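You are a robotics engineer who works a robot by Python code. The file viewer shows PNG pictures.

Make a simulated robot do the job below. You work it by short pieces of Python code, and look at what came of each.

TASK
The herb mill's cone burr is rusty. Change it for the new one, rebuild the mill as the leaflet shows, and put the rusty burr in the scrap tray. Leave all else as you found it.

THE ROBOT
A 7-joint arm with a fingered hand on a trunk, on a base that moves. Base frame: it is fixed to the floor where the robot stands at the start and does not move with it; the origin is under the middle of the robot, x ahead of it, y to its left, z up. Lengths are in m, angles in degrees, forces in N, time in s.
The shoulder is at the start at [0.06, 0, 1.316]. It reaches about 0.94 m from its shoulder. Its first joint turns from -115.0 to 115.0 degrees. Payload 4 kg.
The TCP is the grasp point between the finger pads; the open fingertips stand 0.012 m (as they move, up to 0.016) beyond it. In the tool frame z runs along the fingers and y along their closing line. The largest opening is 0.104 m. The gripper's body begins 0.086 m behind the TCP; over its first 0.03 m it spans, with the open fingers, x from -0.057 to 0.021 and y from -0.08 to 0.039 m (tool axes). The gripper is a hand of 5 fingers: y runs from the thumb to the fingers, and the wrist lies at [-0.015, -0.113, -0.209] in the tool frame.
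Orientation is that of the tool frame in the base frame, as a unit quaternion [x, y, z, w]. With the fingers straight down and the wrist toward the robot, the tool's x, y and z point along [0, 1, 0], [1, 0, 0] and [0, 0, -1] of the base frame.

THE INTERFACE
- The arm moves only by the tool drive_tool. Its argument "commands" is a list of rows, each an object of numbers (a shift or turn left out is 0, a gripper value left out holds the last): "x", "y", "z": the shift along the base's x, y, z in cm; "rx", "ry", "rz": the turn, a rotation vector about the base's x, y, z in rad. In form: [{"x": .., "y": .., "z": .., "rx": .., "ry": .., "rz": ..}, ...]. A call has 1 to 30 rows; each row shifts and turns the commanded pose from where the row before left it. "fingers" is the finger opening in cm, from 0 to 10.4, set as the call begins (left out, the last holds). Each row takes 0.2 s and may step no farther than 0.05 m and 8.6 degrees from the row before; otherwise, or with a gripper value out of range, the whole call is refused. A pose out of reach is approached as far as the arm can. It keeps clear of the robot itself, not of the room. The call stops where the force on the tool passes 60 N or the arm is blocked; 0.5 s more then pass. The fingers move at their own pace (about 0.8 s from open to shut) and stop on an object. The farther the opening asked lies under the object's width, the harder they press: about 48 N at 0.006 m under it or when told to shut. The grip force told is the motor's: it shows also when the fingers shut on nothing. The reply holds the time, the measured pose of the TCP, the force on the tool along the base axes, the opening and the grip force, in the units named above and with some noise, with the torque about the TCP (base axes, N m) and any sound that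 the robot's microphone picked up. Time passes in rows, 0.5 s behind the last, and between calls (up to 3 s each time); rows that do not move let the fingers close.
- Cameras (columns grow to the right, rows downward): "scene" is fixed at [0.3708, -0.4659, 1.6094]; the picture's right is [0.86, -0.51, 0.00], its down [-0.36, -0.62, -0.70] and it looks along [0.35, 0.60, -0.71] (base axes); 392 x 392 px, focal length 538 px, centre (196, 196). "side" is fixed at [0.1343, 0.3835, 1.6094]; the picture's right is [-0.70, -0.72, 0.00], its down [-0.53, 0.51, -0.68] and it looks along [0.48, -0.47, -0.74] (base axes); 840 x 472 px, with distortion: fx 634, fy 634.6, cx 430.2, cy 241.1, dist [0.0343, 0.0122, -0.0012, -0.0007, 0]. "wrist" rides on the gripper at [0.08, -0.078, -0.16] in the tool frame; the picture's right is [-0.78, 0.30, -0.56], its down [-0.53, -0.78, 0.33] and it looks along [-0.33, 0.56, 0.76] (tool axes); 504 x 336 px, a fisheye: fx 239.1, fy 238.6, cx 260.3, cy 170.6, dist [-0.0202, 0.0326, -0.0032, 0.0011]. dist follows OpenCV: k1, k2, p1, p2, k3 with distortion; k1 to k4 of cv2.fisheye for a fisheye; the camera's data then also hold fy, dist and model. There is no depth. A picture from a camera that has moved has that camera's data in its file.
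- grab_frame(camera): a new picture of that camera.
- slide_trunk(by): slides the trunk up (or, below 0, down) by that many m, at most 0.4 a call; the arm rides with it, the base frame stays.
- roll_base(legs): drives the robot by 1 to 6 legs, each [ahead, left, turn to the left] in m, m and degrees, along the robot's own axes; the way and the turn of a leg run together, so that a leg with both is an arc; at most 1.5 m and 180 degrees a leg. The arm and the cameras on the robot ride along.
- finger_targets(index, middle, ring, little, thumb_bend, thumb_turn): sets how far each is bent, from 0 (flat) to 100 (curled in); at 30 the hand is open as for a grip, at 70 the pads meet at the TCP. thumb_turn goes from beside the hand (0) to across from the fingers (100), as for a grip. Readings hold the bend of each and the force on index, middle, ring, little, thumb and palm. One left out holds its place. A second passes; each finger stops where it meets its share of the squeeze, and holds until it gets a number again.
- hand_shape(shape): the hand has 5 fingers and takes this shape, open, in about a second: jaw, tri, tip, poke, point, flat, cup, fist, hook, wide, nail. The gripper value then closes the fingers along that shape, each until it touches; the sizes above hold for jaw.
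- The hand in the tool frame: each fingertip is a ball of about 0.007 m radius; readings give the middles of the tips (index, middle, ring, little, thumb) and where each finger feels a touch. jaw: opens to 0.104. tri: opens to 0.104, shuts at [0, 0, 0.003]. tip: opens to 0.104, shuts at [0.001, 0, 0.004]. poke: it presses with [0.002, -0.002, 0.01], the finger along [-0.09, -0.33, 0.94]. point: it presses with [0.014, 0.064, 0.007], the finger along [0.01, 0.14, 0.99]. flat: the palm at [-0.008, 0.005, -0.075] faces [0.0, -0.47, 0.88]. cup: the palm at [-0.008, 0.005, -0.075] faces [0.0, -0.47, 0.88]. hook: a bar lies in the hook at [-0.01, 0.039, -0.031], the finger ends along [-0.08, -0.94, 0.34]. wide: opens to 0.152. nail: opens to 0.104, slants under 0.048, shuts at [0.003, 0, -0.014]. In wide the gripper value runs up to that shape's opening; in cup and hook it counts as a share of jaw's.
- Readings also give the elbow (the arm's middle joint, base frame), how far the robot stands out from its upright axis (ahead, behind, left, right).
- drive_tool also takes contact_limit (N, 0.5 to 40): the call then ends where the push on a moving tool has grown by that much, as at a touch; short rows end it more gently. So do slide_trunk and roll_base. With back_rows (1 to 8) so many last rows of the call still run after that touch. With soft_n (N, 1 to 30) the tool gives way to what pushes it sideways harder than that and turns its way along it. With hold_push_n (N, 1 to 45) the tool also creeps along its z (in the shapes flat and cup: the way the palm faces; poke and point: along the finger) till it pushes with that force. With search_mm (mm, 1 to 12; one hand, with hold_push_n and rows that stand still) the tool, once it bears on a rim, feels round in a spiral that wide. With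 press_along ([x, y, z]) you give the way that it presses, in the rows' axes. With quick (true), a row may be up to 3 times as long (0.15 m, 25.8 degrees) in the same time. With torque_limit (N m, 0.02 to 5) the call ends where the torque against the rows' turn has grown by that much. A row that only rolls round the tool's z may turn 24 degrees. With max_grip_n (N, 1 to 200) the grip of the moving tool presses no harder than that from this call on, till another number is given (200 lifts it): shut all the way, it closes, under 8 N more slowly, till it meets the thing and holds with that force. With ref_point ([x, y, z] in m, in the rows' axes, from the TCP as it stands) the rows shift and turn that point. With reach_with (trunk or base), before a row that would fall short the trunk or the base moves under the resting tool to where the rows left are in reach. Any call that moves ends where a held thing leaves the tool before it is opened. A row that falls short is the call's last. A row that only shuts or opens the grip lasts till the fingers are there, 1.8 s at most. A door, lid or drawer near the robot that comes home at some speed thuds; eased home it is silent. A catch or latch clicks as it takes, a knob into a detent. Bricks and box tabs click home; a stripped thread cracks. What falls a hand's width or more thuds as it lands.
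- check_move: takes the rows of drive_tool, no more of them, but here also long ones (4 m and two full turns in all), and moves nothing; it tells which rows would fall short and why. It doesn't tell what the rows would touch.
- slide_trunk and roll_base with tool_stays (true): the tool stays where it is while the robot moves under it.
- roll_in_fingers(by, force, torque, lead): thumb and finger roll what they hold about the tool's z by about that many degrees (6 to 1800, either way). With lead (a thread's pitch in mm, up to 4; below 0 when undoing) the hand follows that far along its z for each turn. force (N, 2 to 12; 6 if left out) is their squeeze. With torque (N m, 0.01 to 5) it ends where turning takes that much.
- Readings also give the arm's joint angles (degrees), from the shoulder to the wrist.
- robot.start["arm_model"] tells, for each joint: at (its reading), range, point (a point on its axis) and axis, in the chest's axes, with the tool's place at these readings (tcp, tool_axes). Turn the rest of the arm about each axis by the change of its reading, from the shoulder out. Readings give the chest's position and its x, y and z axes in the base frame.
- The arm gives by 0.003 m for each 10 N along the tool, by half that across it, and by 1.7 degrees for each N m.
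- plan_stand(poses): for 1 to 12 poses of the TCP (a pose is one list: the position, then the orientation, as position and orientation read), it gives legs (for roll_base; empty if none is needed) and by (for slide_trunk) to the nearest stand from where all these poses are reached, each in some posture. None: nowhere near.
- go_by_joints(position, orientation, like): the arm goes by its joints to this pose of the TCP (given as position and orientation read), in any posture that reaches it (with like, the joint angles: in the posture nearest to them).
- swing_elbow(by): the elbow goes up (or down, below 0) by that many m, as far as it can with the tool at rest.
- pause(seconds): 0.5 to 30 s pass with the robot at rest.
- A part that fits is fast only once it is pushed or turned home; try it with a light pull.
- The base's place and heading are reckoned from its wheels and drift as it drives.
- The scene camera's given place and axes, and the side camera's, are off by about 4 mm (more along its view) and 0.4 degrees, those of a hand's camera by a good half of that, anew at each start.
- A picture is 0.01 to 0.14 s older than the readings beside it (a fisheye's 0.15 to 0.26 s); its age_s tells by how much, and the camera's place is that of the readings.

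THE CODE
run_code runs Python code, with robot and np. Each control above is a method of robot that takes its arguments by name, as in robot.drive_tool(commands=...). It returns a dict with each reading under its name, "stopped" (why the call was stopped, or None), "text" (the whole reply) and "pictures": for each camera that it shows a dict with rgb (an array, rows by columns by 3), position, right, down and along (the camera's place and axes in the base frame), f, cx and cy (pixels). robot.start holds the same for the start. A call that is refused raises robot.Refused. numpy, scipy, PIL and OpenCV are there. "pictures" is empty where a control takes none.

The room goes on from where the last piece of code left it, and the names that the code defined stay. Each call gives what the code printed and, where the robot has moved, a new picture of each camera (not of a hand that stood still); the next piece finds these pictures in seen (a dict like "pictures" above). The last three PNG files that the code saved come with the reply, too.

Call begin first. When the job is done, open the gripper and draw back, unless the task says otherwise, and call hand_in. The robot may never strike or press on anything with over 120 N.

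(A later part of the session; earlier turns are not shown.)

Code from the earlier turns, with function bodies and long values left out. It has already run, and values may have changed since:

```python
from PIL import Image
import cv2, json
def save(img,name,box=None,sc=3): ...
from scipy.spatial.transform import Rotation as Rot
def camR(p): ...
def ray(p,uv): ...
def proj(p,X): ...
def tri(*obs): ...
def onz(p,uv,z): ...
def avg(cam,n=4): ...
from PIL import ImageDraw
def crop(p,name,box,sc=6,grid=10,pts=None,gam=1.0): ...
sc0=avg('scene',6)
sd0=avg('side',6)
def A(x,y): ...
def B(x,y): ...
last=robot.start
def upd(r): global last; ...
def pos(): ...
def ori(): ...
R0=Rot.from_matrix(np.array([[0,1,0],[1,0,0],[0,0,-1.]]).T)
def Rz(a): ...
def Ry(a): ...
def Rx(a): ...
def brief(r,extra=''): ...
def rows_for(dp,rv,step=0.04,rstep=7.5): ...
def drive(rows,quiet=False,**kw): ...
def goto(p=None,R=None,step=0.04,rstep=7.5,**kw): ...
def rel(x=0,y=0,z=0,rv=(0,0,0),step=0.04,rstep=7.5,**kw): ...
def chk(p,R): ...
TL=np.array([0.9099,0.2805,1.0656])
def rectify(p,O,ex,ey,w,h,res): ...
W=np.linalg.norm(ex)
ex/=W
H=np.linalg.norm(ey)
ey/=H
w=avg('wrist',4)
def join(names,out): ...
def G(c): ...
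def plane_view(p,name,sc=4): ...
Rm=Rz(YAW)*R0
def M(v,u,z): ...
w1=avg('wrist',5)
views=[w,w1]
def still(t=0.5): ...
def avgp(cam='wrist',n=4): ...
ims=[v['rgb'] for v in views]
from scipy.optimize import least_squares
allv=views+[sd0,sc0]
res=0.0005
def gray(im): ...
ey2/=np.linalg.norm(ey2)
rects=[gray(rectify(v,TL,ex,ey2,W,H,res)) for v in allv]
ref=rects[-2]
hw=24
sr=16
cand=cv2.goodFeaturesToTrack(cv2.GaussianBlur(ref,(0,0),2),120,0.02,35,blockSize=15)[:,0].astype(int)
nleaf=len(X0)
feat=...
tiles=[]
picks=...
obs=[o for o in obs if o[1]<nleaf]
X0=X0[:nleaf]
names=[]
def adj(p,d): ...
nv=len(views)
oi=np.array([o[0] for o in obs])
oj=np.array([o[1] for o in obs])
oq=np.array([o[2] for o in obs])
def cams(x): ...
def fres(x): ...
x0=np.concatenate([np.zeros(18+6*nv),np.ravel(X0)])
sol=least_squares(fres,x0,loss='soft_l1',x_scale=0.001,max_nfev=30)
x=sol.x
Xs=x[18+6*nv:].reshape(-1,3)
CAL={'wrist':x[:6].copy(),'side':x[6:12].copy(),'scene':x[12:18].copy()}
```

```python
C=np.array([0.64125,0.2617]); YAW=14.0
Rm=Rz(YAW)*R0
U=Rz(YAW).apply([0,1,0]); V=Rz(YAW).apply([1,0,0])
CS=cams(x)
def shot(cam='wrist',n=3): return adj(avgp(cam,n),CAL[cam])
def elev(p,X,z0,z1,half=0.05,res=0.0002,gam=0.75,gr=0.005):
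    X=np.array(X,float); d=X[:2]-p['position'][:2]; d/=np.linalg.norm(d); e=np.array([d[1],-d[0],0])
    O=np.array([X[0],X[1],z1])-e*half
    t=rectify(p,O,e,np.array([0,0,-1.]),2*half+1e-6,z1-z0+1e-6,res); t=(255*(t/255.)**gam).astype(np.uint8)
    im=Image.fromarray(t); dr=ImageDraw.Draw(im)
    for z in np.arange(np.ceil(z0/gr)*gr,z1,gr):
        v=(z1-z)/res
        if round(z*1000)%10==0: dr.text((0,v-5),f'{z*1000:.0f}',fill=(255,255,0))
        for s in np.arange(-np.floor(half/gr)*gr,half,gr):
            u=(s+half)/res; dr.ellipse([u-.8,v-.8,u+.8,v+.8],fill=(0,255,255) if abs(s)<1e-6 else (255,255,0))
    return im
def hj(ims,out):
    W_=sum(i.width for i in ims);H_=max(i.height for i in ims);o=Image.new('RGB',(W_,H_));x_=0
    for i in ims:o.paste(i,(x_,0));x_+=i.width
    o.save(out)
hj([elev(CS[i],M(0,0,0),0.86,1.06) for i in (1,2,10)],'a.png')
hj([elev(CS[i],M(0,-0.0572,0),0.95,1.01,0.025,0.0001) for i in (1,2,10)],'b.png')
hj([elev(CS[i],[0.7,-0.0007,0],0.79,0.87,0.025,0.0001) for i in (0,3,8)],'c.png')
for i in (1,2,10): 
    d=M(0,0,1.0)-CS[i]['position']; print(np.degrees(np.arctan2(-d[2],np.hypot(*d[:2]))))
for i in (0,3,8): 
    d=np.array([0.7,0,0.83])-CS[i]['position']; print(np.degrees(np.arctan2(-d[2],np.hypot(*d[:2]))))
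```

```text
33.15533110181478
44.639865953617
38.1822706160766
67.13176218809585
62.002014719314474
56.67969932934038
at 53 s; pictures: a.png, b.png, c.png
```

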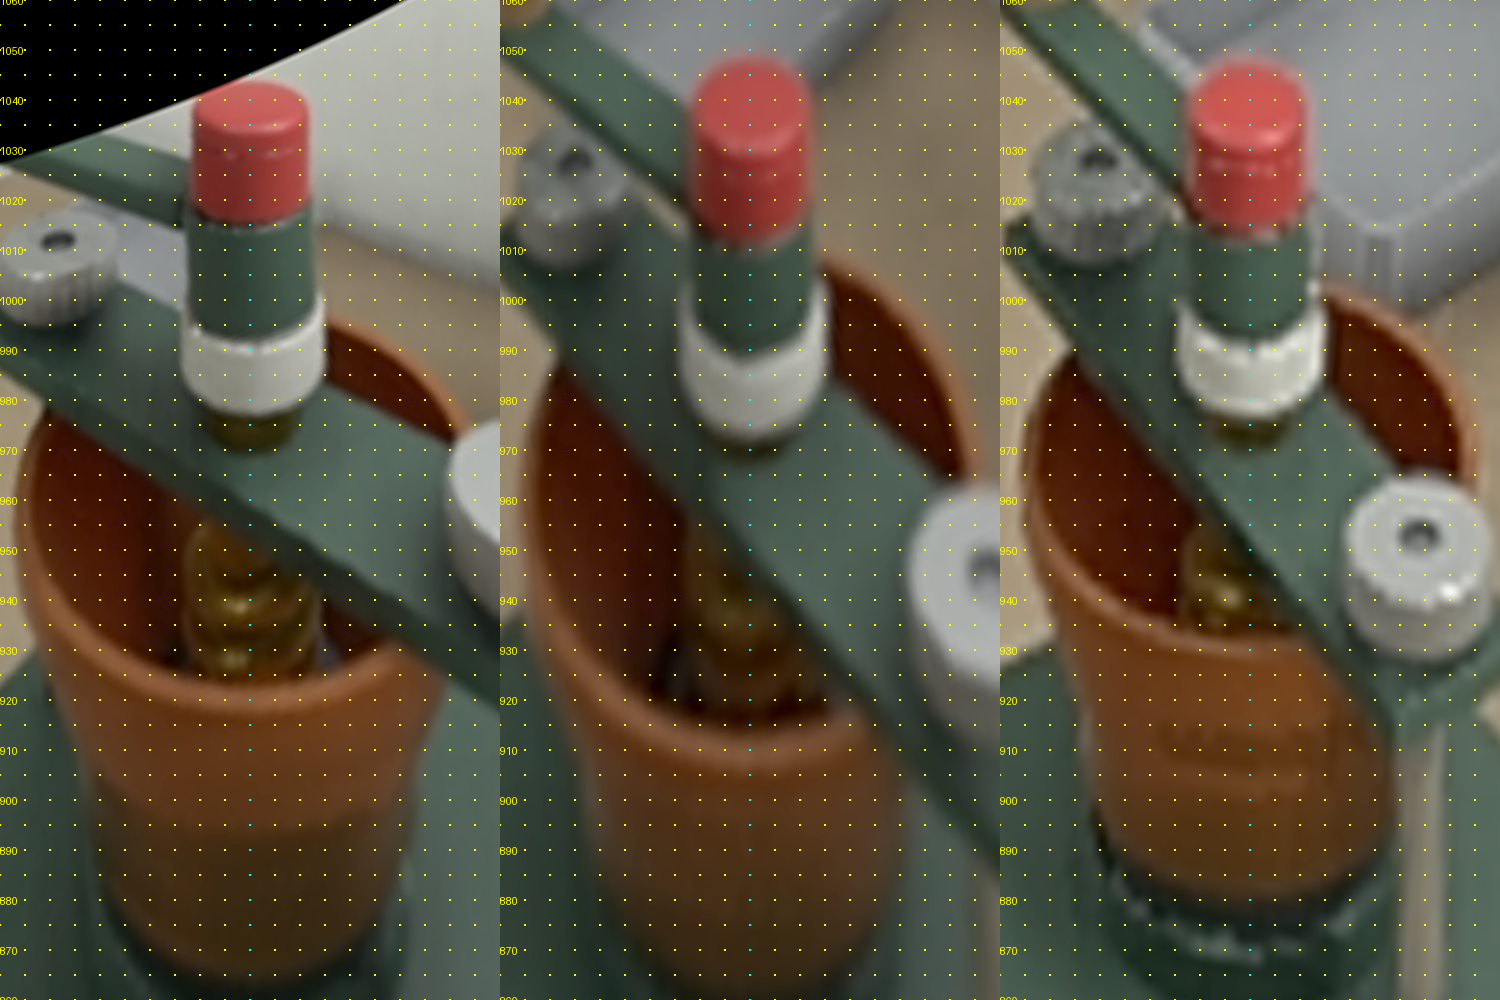

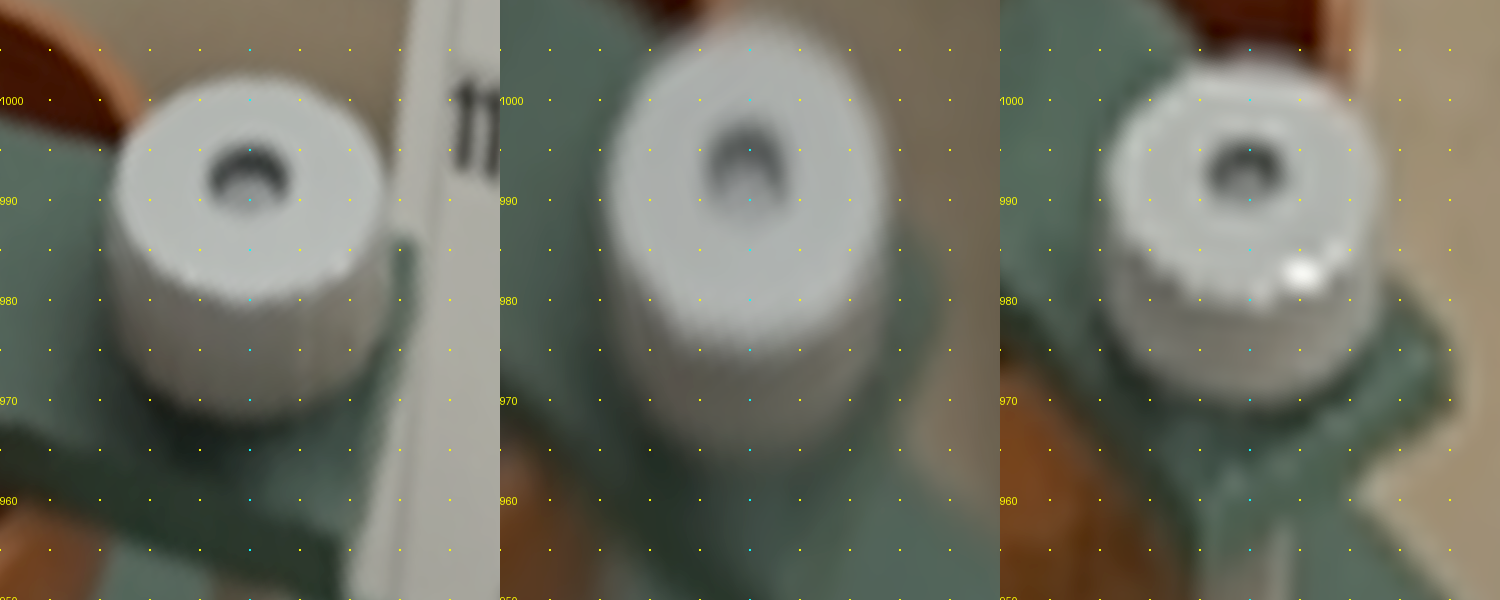

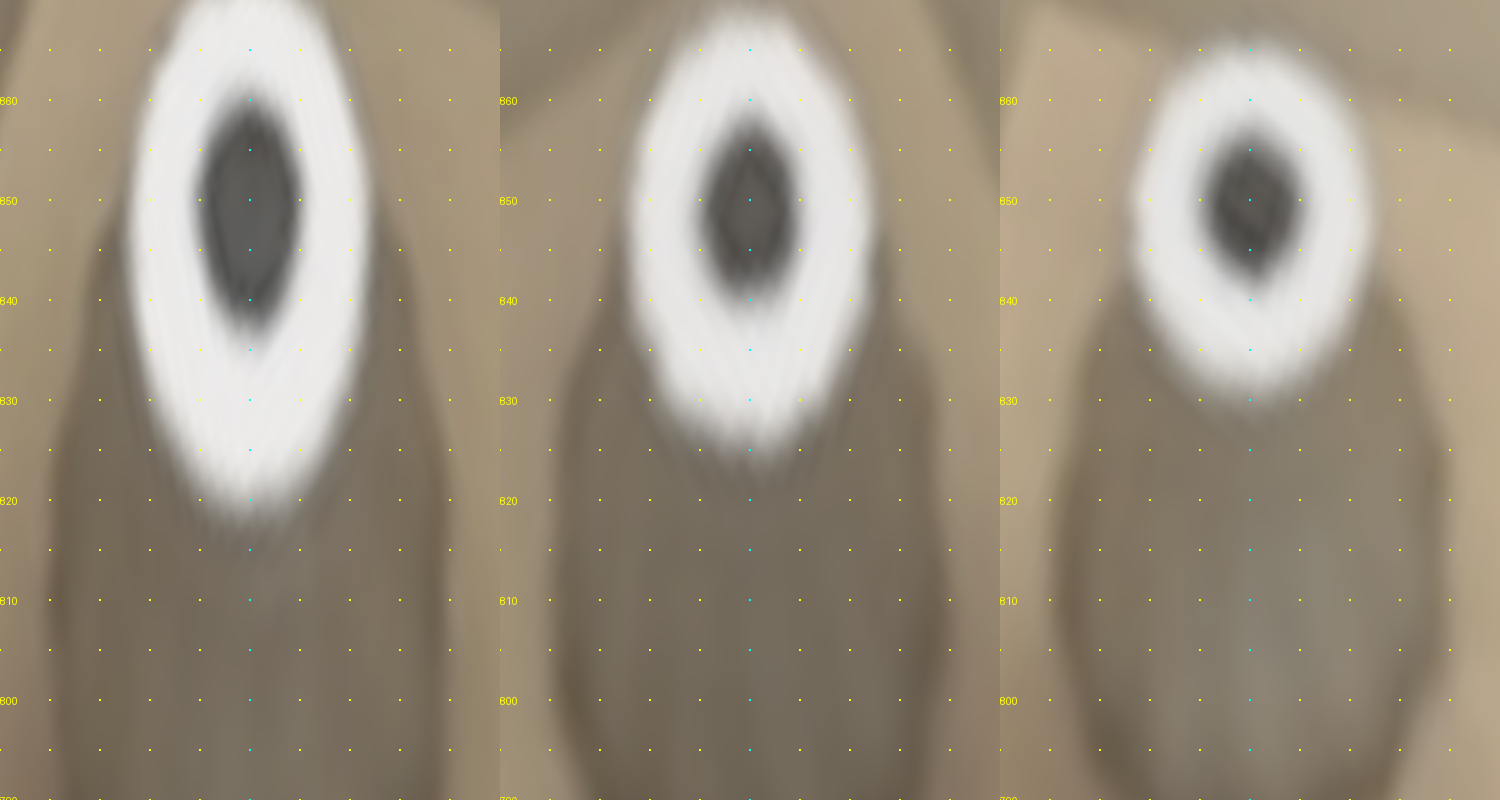

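```python
def fine(p,R,tol=0.0004,rtol=0.2,n=4,quiet=False,**kw):
    p=np.array(p,float)
    for i in range(n):
        still(0.5)
        e=p-pos(); a=np.degrees((R*ori().inv()).magnitude())
        if np.linalg.norm(e)<tol and a<rtol: break
        r=goto(p,R,quiet=True,step=0.01,**kw)
        if r['stopped']: break
    if not quiet: brief(last,f'err {np.round((pos()-p)*1000,1)} it{i}')
goto([0.6,0.05,1.13],Rm)
r=upd(robot.swing_elbow(by=0.2)); brief(r); print(r['joint angles'],r['elbow'])
goto(M(-0.001,0,1.10),Rm); print(last['joint angles'])
goto(M(-0.001,0,1.065),Rm,fingers=4.4)
fine(M(-0.001,0,1.065),Rm)
print(last['text'])
def tipsW(r=None):
    r=r or last; return Rot.from_quat(r['orientation']).apply(np.array(r['fingertips']))+np.array(r['position'])
def toM(X):
    X=np.atleast_2d(X)-np.array([C[0],C[1],0]); return np.stack([X@V,X@U,X[:,2]],1)
def look(X=None,name='a.png',cams_=('wrist','side','scene'),half=0.06,pts=None,gam=0.8,size=560):
    X=pos() if X is None else np.array(X,float); ims=[]; out={}
    for c in cams_:
        p=shot(c,2); out[c]=p
        d=X-p['position']; d/=np.linalg.norm(d); e=np.cross(d,[0,0,1.]); e/=np.linalg.norm(e); f=np.cross(d,e)
        rs=2*half/size
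        t=rectify(p,X-half*e-half*f,e,f,2*half+1e-7,2*half+1e-7,rs); t=(255*(t/255.)**gam).astype(np.uint8); im=Image.fromarray(t)
        if pts is not None:
            dr=ImageDraw.Draw(im)
            for P_ in pts:
                q=P_-p['position']; q=p['position']+q*((X-p['position'])@d)/(q@d)-X
                u,v=(q@e+half)/rs,(q@f+half)/rs; dr.ellipse([u-1,v-1,u+1,v+1],fill=(0,255,255))
        ims.append(im)
    hj(ims,name); return out
def circ(c,r,n=24): 
    a=np.linspace(0,2*np.pi,n,endpoint=False); return np.array(c)+np.stack([r*np.cos(a),r*np.sin(a),0*a],1)
o=look(M(0,0,1.04),pts=np.vstack([circ(M(0,0,1.039),0.0117),tipsW()]))
```

```text
t55.8 p[0.5987, 0.0477, 1.1293] ypr[14.1  0.1  0.1] F[-0.1, -0.2, -0.4] T[-0.05, 0.01, -0.02] gap 0.0397 g0.1 ff[0.0, 0.0, 0.1, 0.0, 0.0, 0.0]  
t57.7 p[0.5996, 0.0483, 1.1312] ypr[14.1  0.1  0.1] F[-0.8, -0.1, -0.5] T[-0.01, -0.03, -0.04] gap 0.0397 g0.1 ff[0.0, 0.0, 0.0, 0.1, 0.1, 0.0]  
[44.0, 51.4, 61.1, 106.7, 88.2, -27.9, -123.6] [0.2569, -0.1896, 1.5338]
t60.1 p[0.6384, 0.2623, 1.1003] ypr[14.1  0.   0. ] F[-0.7, 0.4, -0.1] T[0.02, -0.03, -0.02] gap 0.0397 g0.0 ff[0.1, 0.0, 0.1, 0.1, 0.0, 0.0]  
[9.5, 62.0, 56.1, 87.5, 82.1, -42.0, -106.7]
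t60.9 p[0.6381, 0.2606, 1.0646] ypr[14.1  0.   0. ] F[-0.2, 0.2, 0.3] T[0.02, -0.01, 0.04] gap 0.0434 g0.0 ff[0.1, 0.1, 0.0, 0.0, 0.1, 0.1]  
t65.1 p[0.6401, 0.2622, 1.0654] ypr[14.2 -0.1  0.2] F[-0.2, 0.0, -0.1] T[0.01, -0.03, 0.02] gap 0.0437 g0.2 ff[0.0, 0.0, 0.0, 0.1, 0.0, 0.1]  err [-0.2  0.7  0.4] it3
clock: 65.1
position: [0.6401, 0.2622, 1.0654]
orientation: [0.614, 0.789, 0.002, -0.001]
force: [-0.2, 0.0, -0.1]
torque: [0.01, -0.03, 0.02]
finger_gap: 0.0437
grasp_force: 0.2
shape: tri
bend: [53.0, 53.0, 95.0, 96.0, 53.0, 100.0]
finger forces: [0.0, 0.0, 0.0, 0.1, 0.0, 0.1]
fingertips: [[0.009, 0.0286, 0.0045], [-0.0093, 0.0293, 0.0036], [-0.0245, -0.0068, -0.0554], [-0.0357, -0.0078, -0.0621], [-0.0002, -0.0293, 0.0031]]
joint angles: [8.1, 65.3, 53.3, 86.9, 77.2, -39.9, -102.6]
elbow: [0.3756, -0.0443, 1.4613]
joints allow a turn about the tool's z of: [110.0, -30.0]
trunk travel left (down, up): [-0.896, 0.094]
robot x, y, heading: [-0.0007, -0.0011, 0.2]
stands out: [0.707, 0.276, 0.294, 0.276]
chest position: [0.0163, 0.0012, 1.3159]
chest axes: [[0.9999, 0.0, -0.0126], [0.0, 1.0, -0.001], [0.0126, 0.001, 0.9999]]
at 65 s; pictures: scene, wrist, side, a.png
```

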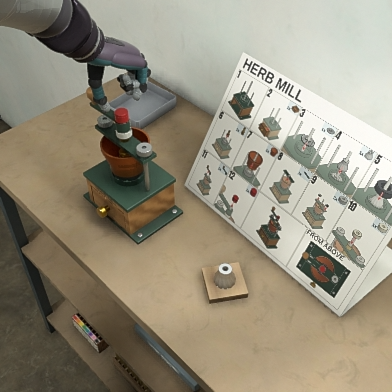

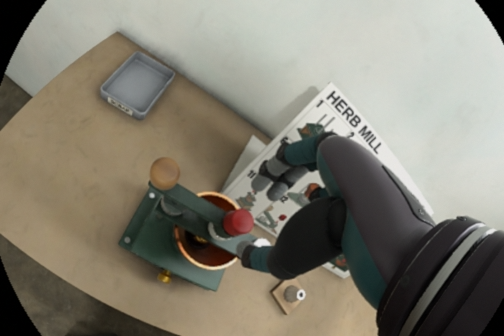

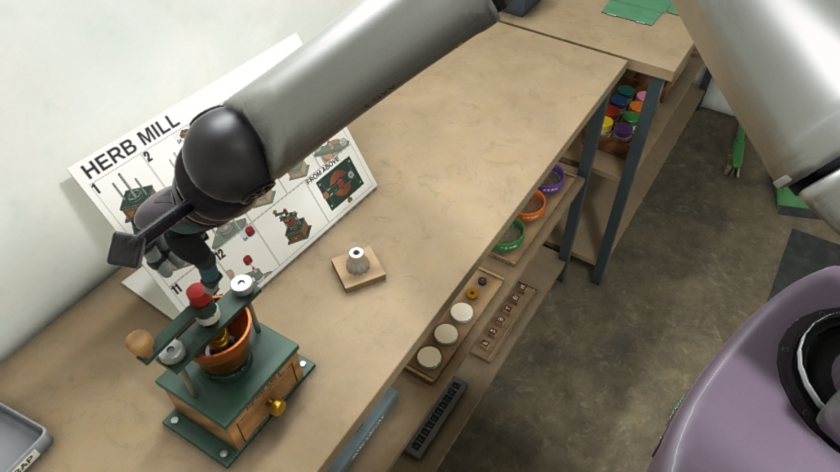

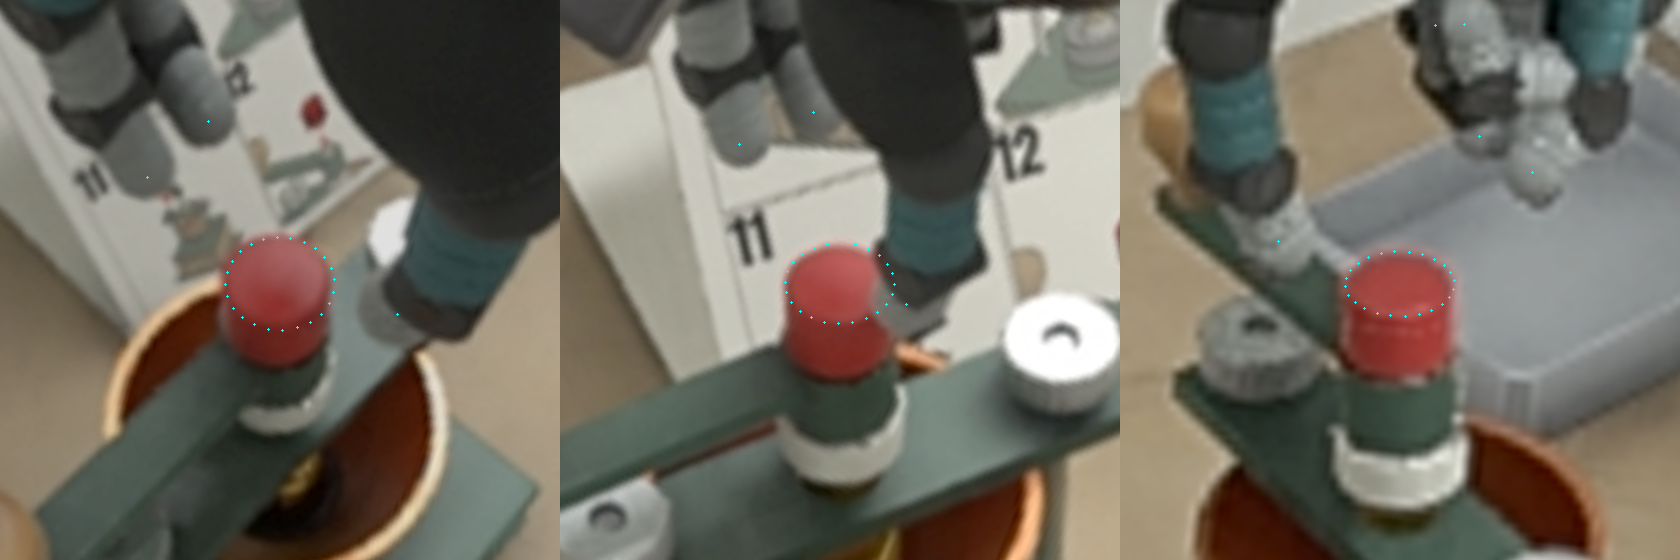

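```python
def meas(n=4,pr=False):
    rs=[still(0.5) for _ in range(n)]
    P_=np.array([r['position'] for r in rs]); Rr=Rot.from_quat([r['orientation'] for r in rs]).mean()
    d=dict(p=P_.mean(0),R=Rr,tips=np.mean([r['fingertips'] for r in rs],0),F=np.mean([r['force'] for r in rs],0),T=np.mean([r['torque'] for r in rs],0),ff=np.mean([r['finger forces'] for r in rs],0),gap=np.mean([r['finger_gap'] for r in rs]))
    if pr: print(P_, np.std([r['fingertips'] for r in rs],0), [r['force'] for r in rs])
    last['position']=list(d['p']); last['orientation']=list(Rr.as_quat()); last['fingertips']=d['tips'].tolist()
    return d
m=meas(8,True)
def fine(p,R,tol=0.0004,rtol=0.2,n=4,quiet=False,k=2,**kw):
    p=np.array(p,float)
    for i in range(n):
        m=meas(k)
        e=p-pos(); a=np.degrees((R*ori().inv()).magnitude())
        if (np.linalg.norm(e)<tol and a<rtol) or i==n-1: break
        r=goto(p,R,quiet=True,step=0.01,**kw)
        if r['stopped']: break
    if not quiet: print('fine M',toM(pos())[0],f'err {np.round((pos()-p)*1000,1)} ang {a:.2f} it{i} F{m["F"]}')
    return m
goto(M(-0.001,0,1.035),Rm,step=0.01,contact_limit=3)
fine(M(-0.001,0,1.035),Rm)
r=drive([{}]*5,fingers=0,max_grip_n=10); print(r['text'])
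m=meas(); print(m)
o=look(M(0,0,1.03),half=0.04,pts=tipsW())
```

```text
[[0.6401 0.2622 1.0655]
 [0.6401 0.2622 1.0655]
 [0.6401 0.2622 1.0655]
 [0.6401 0.2622 1.0655]
 [0.6401 0.2622 1.0655]
 [0.6401 0.2622 1.0655]
 [0.6401 0.2622 1.0655]
 [0.6401 0.2622 1.0655]] [[0. 0. 0.]
 [0. 0. 0.]
 [0. 0. 0.]
 [0. 0. 0.]
 [0. 0. 0.]] [[0.2, 0.4, -1.0], [0.2, 0.2, 0.1], [0.5, -0.1, 0.9], [0.1, 0.0, -0.5], [0.8, -0.3, 0.6], [0.2, -0.2, 0.4], [0.9, -0.1, 0.3], [-0.2, 0.7, 0.1]]
t70.9 p[0.642, 0.2613, 1.0358] ypr[14.1 -0.4 -0.1] F[0.2, 0.6, 0.1] T[0.02, 0.0, 0.01] gap 0.0437 g0.2 ff[0.0, 0.0, 0.0, 0.1, 0.1, 0.1]  
fine M [ 0.0002 -0.001   1.0353] err [ 1.4 -0.7  0.3] ang 0.29 it3 F[-0.3  -0.45  0.2 ]
t79.3 p[0.6414, 0.2602, 1.0328] ypr[14.1 -0.2 -0.3] F[2.6, 0.4, -0.3] T[-0.02, -0.01, 0.02] gap 0.0166 g9.7 ff[5.4, 5.5, 0.1, 0.1, 8.5, 0.1]  
clock: 79.3
position: [0.6414, 0.2602, 1.0328]
orientation: [0.615, 0.789, 0.0, 0.003]
force: [2.6, 0.4, -0.3]
mean force: [1.28, 0.18, 0.11]
torque: [-0.02, -0.01, 0.02]
finger_gap: 0.0166
grasp_force: 9.7
shape: tri
bend: [65.0, 65.0, 100.0, 100.0, 62.0, 100.0]
finger forces: [5.4, 5.5, 0.1, 0.1, 8.5, 0.1]
fingertips: [[0.0095, 0.0138, 0.0043], [-0.0087, 0.0123, 0.0032], [-0.0251, -0.0061, -0.0651], [-0.0365, -0.0061, -0.068], [0.0003, -0.0167, 0.0015]]
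touch: [[0.0076, 0.0087, 0.0043], [-0.0073, 0.0086, 0.0036], -, -, [0.0011, -0.0116, 0.0018]]
joint angles: [7.3, 68.7, 51.7, 86.2, 71.9, -39.5, -99.0]
elbow: [0.3836, -0.0393, 1.4438]
joints allow a turn about the tool's z of: [110.0, -20.0]
trunk travel left (down, up): [-0.896, 0.094]
robot x, y, heading: [-0.0007, -0.0011, 0.2]
stands out: [0.697, 0.276, 0.294, 0.276]
chest position: [0.0166, 0.0009, 1.3153]
chest axes: [[0.9999, -0.0001, -0.013], [0.0, 1.0, -0.001], [0.013, 0.001, 0.9999]]
{'p': array([0.6414, 0.2602, 1.0328]), 'R': Rotation.from_matrix(array([[-0.2441,  0.9697,  0.0047],
                            [ 0.9697,  0.2441, -0.0037],
                            [-0.0047,  0.0037, -1.    ]])), 'tips': array([[ 0.0095,  0.0138,  0.0043],
       [-0.0085,  0.0133,  0.0043],
       [-0.0248, -0.0055, -0.0658],
       [-0.0366, -0.0045, -0.0698],
       [ 0.0003, -0.0167,  0.0015]]), 'F': array([ 2.4  ,  0.175, -0.5  ]), 'T': array([ 0.0025, -0.045 ,  0.0175]), 'ff': array([5.375, 5.5  , 0.05 , 0.075, 8.45 , 0.   ]), 'gap': np.float64(0.0166)}
at 81 s; pictures: scene, wrist, side, a.png
```

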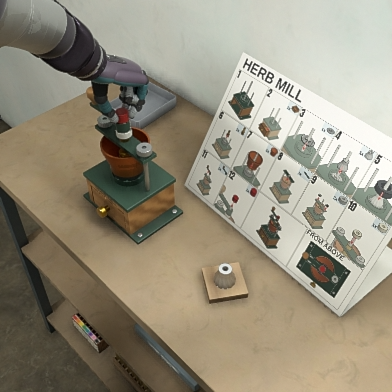

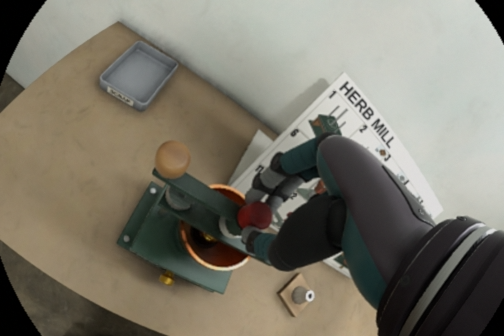

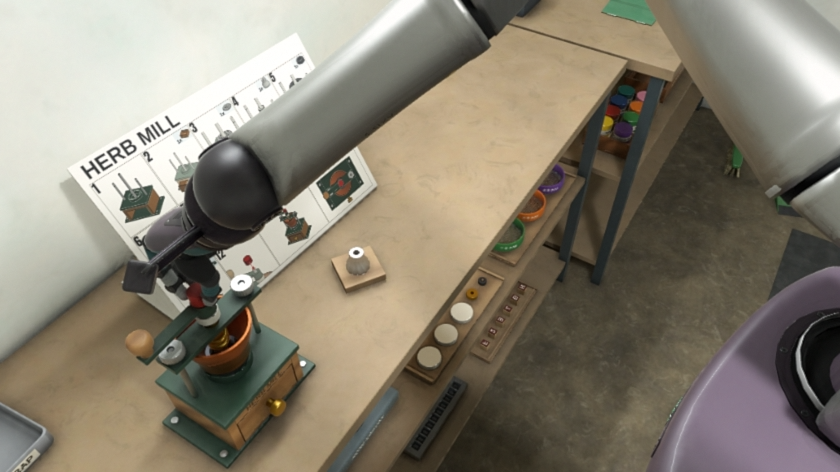

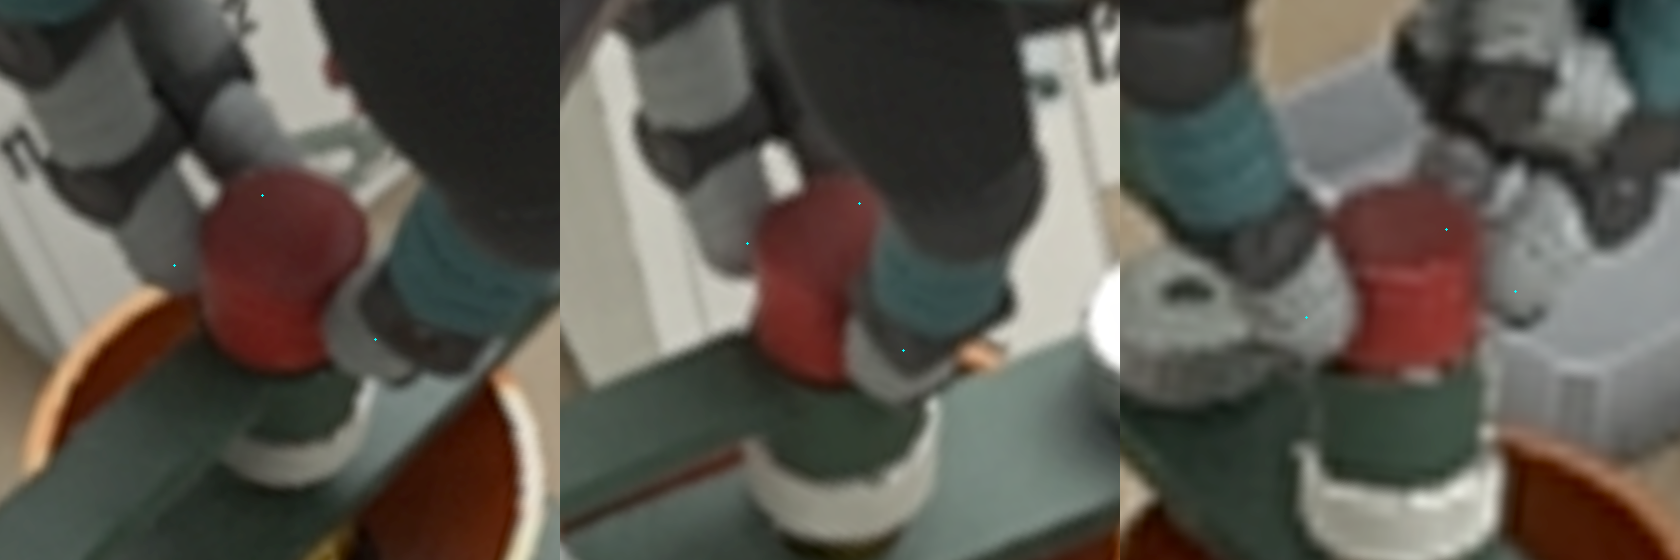

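```python
def touch(r=None):
    r=r or last
    for l in r['text'].split('\n'):
        if l.startswith('touch'): return l
log={}
log['cap_pick']=(pos(),ori(),last['fingertips'],touch())
for i in range(3):
    r=rel(z=0.003,step=0.0015,contact_limit=5); print(touch())
    if r['stopped']: break
o=look(M(0,0,1.03),half=0.04)
```

```text
t82.0 p[0.6406, 0.2601, 1.0338] ypr[14.1 -0.2 -0.3] F[1.8, 0.2, -4.6] T[0.01, -0.04, -0.01] gap 0.0163 g10.0 ff[5.3, 5.1, 0.1, 0.0, 8.2, 0.0]  
touch: [[0.0086, 0.0095, 0.0029], [-0.0069, 0.0092, 0.0036], -, -, [0.0009, -0.0122, 0.0019]]
t82.9 p[0.6415, 0.261, 1.0406] ypr[14.1 -0.4 -0.1] F[1.5, -1.0, 0.2] T[-0.01, -0.01, -0.04] gap 0.0162 g10.5 ff[5.3, 5.3, 0.0, 0.1, 8.5, 0.1]  
   >> heard: pop
touch: [[0.0076, 0.0088, 0.0042], [-0.0074, 0.0091, 0.0043], -, -, [0.0012, -0.0115, 0.0017]]
t83.8 p[0.6417, 0.2612, 1.0438] ypr[14.1 -0.2 -0.3] F[2.7, -0.2, -0.7] T[-0.01, 0.01, 0.0] gap 0.0144 g9.6 ff[5.5, 5.1, 0.0, 0.1, 8.1, 0.0]  
touch: [[0.0078, 0.0098, 0.0043], [-0.0059, 0.0078, 0.0043], -, -, [0.0032, -0.0127, 0.003]]
at 84 s; pictures: scene, wrist, side, a.png
```

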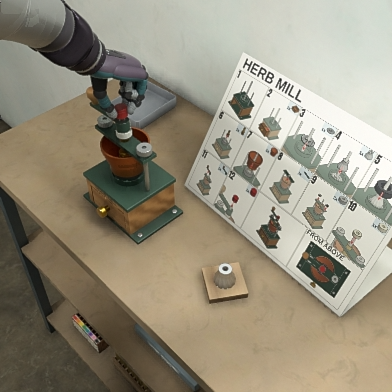

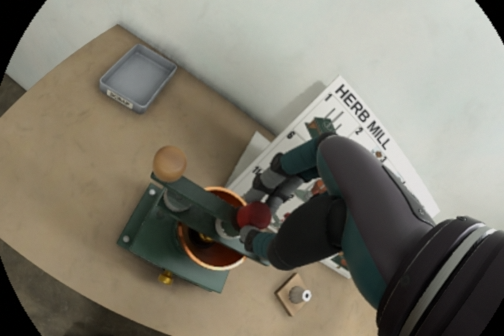

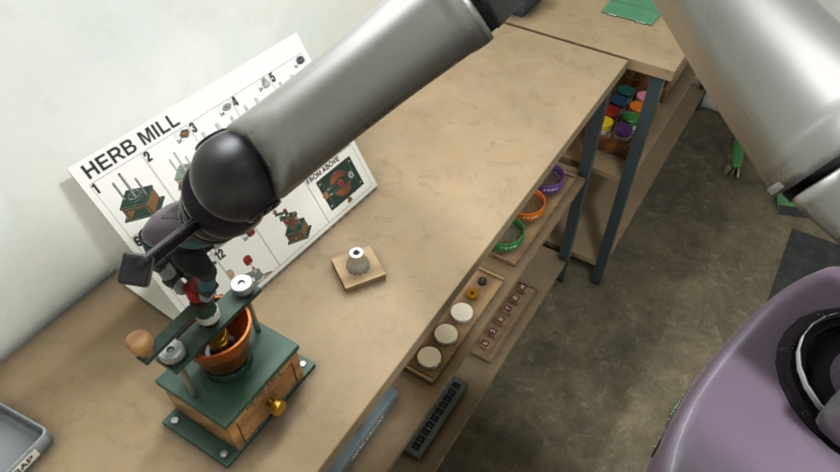

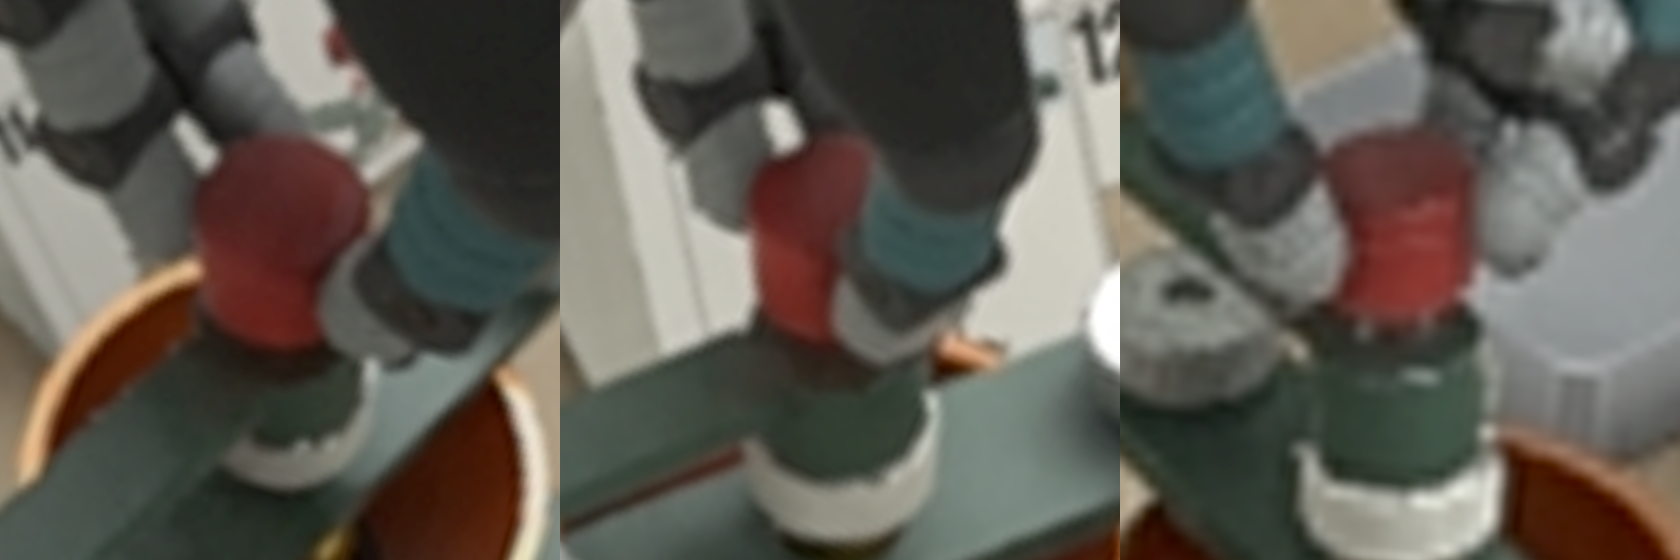

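```python
r=rel(x=0.001,z=0.005,step=0.0025,contact_limit=5); print(touch())
r=rel(z=0.015,step=0.005,contact_limit=5); print(touch())
r=rel(z=0.02,step=0.01); print(touch(),r['fingertips'])
o=look(M(0,0,1.06),half=0.05)
```

```text
t84.9 p[0.6407, 0.2613, 1.0485] ypr[14.1 -0.2 -0.1] F[-0.6, 0.2, 0.5] T[-0.02, 0.0, 0.0] gap 0.0149 g9.9 ff[5.3, 4.8, 0.0, 0.0, 9.0, 0.1]  
touch: [[0.007, 0.0093, 0.0041], [-0.0059, 0.0083, 0.0033], -, -, [0.0021, -0.0126, 0.0018]]
t85.9 p[0.6418, 0.2611, 1.0632] ypr[14.1 -0.2 -0.1] F[0.5, -0.9, 0.1] T[0.04, 0.0, -0.02] gap 0.0157 g9.7 ff[5.5, 4.6, 0.0, 0.0, 8.8, 0.0]  
touch: [[0.0075, 0.009, 0.0031], [-0.0062, 0.0082, 0.0035], -, -, [0.0023, -0.0121, 0.0018]]
t86.8 p[0.6411, 0.2624, 1.0838] ypr[14.1 -0.2 -0.1] F[-0.4, 0.0, 0.1] T[-0.03, 0.0, 0.01] gap 0.0157 g10.5 ff[5.4, 4.6, 0.1, 0.1, 8.8, 0.1]  
touch: [[0.0081, 0.0089, 0.0027], [-0.0054, 0.0081, 0.0039], -, -, [0.002, -0.0134, 0.002]] [[0.009, 0.013, 0.0038], [-0.0094, 0.0125, 0.0042], [-0.0253, -0.004, -0.0661], [-0.0366, -0.0045, -0.0698], [0.0011, -0.0174, 0.0034]]
at 87 s; pictures: scene, wrist, side, a.png
```

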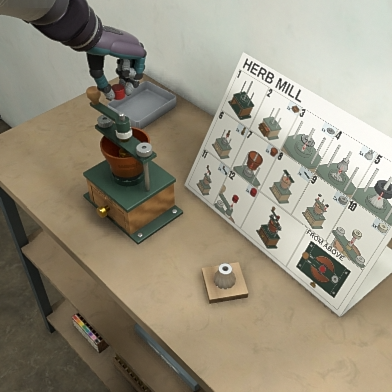

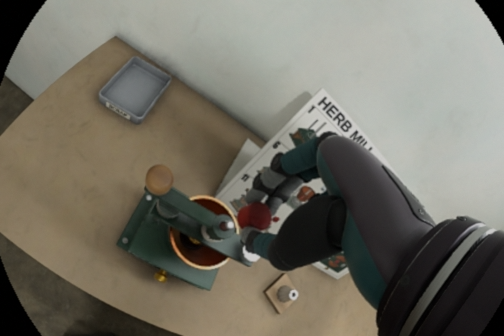

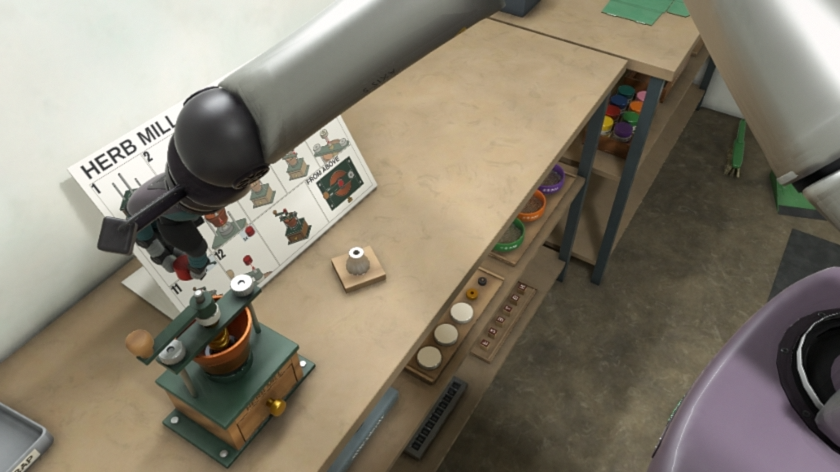

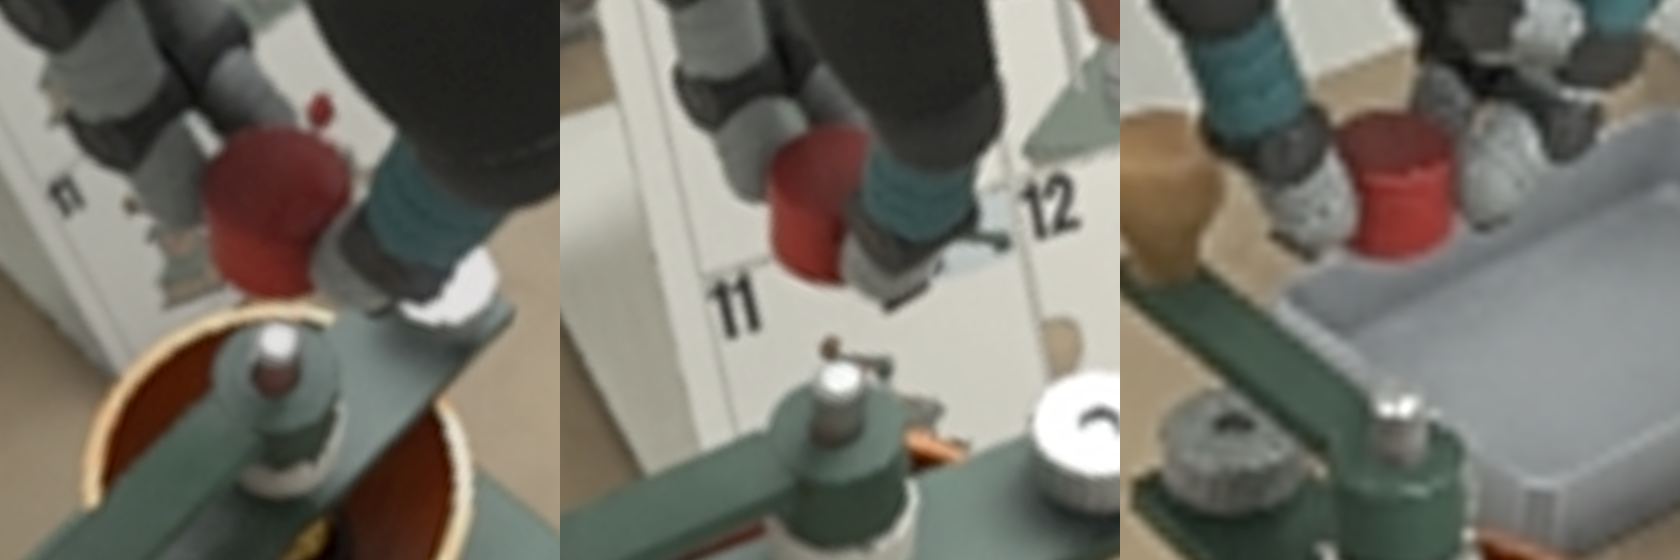

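```python
goto(M(-0.06,-0.12,1.10),Rm,quiet=True)
goto(M(-0.115,-0.53,0.92),Rm)
goto(M(-0.115,-0.53,0.83),Rm,step=0.02); print(touch(),last['joint angles'])
r=rel(z=-0.03,step=0.002,contact_limit=2); print(touch())
m=meas(3); print(m['p'],m['F'])
o=look(half=0.04)
```

```text
t92.5 p[0.6599, -0.281, 0.9218] ypr[14.1 -0.   0.2] F[0.0, 0.3, -0.4] T[0.02, 0.01, 0.04] gap 0.0149 g10.4 ff[5.0, 4.6, 0.0, 0.1, 8.4, 0.0]  
t94.6 p[0.6555, -0.2791, 0.8292] ypr[14.1  0.1  0.1] F[0.6, 0.1, -0.1] T[0.0, 0.0, 0.02] gap 0.0149 g10.7 ff[5.0, 5.0, 0.0, 0.1, 8.4, 0.0]  
touch: [[0.0061, 0.0092, 0.0043], [-0.0077, 0.008, 0.0042], -, -, [0.0008, -0.0114, 0.002]] [34.4, 90.8, 0.8, 49.3, 65.8, 29.3, -105.1]
t97.1 p[0.6566, -0.2797, 0.8124] ypr[14.1 -0.1  0.2] F[0.2, -0.4, 1.3] T[-0.01, 0.0, 0.02] gap 0.0152 g9.7 ff[5.3, 4.5, 0.0, 0.0, 8.8, 0.0] STOP:stopped in row 10: the force on the tool changed by as much as was asked; the commanded pose now lies on the row's line, as far along as the tool got 
touch: [[0.0071, 0.0084, 0.0045], [-0.0054, 0.0074, 0.0038], -, -, [0.0004, -0.0123, 0.0019]]
[ 0.6566 -0.2798  0.8124] [-0.4  0.1  1.1]
at 99 s; pictures: scene, wrist, side, a.png
```

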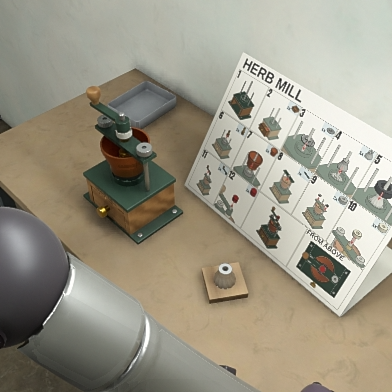

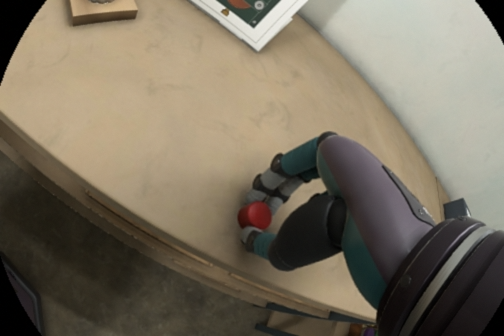

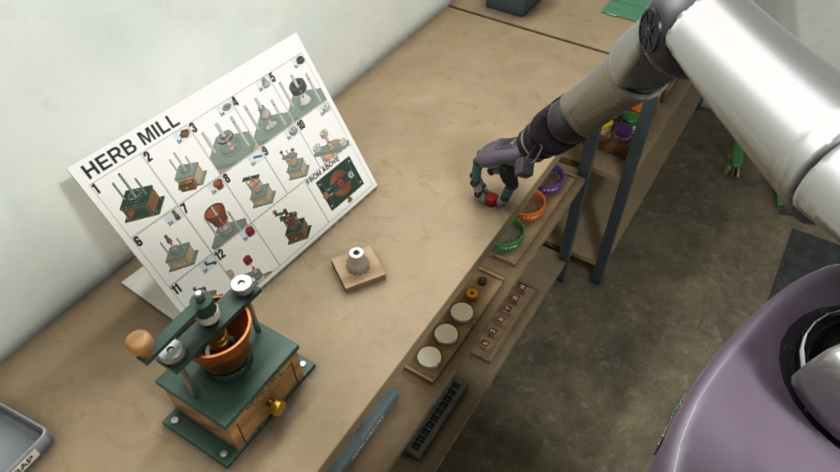

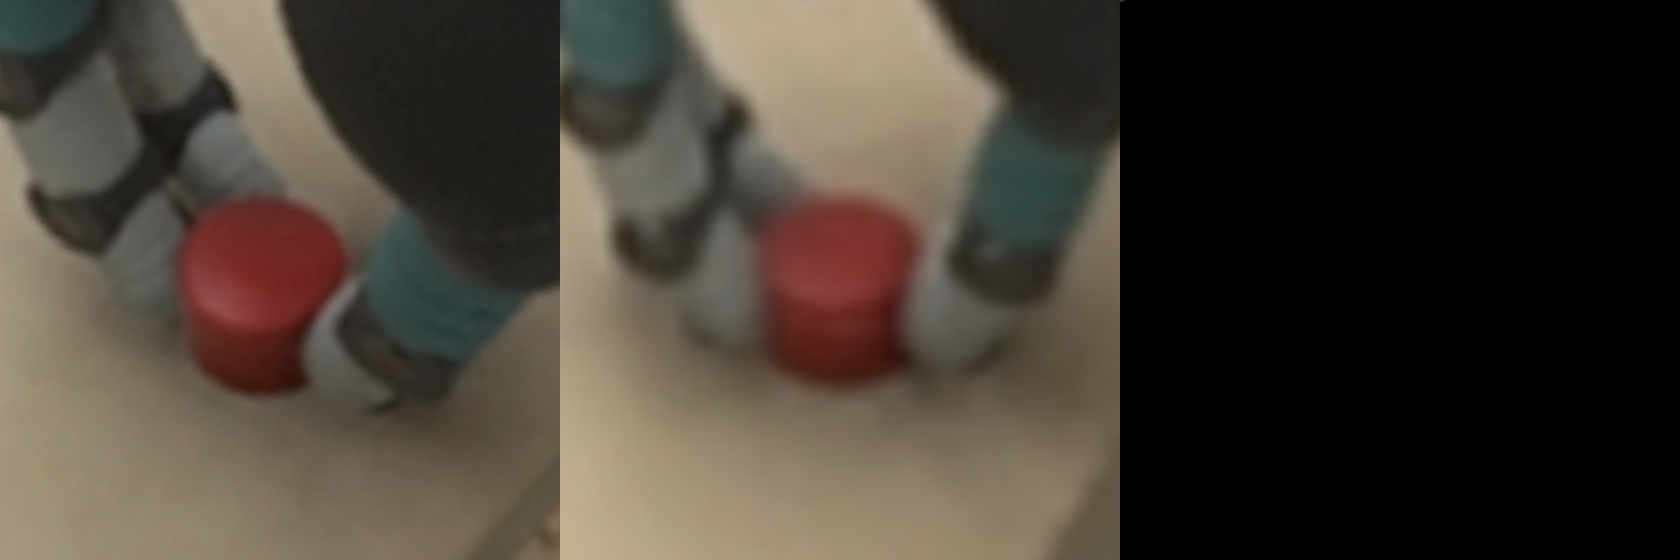

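```python
_goto=goto
def goto(p=None,R=None,settle=True,**kw):
    if settle: still(0.7)
    return _goto(p,R,**kw)
log['cap_put']=(pos(),ori(),last['fingertips'],touch())
drive([{}]*4,fingers=4.0)
rel(z=0.03,step=0.01)
o=look(log['cap_put'][0],half=0.04,cams_=('wrist','side'),name='b.png')
rel(z=0.10,quiet=True)
goto(M(-0.08,-0.15,1.10),Rm,quiet=True)
goto(M(-0.001,0,1.06),Rm,fingers=4.4); print(last['joint angles'])
for i in range(5): print(still(0.5)['position'])
o=look(M(0,0.03,1.02),half=0.075,pts=np.vstack([circ(M(0,0,1.0215),0.0127),circ(M(0,0,1.032),0.004,8)]))
```

```text
t100.4 p[0.6567, -0.2799, 0.812] ypr[14.1  0.1  0.1] F[-0.1, -0.4, -0.2] T[0.0, 0.03, 0.03] gap 0.0405 g0.1 ff[0.1, 0.0, 0.0, 0.1, 0.0, 0.0]  
t101.5 p[0.6568, -0.2795, 0.8445] ypr[14.1  0.1  0.1] F[0.4, 0.1, 0.8] T[-0.02, 0.04, -0.02] gap 0.0405 g0.0 ff[0.1, 0.0, 0.1, 0.0, 0.0, 0.1]  
t108.4 p[0.6422, 0.2651, 1.059] ypr[14.1  0.1 -0.1] F[0.8, 0.3, 0.6] T[-0.02, 0.01, 0.04] gap 0.0434 g0.1 ff[0.0, 0.0, 0.1, 0.0, 0.0, 0.0]  
[-2.0, 58.4, 36.1, 85.6, 86.9, -28.8, -99.8]
[0.6434, 0.2654, 1.0585]
[0.6441, 0.2659, 1.0579]
[0.6441, 0.2658, 1.0579]
[0.6441, 0.2658, 1.0579]
[0.6441, 0.2658, 1.0579]
at 111 s; pictures: scene, wrist, side, b.png, a.png
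```

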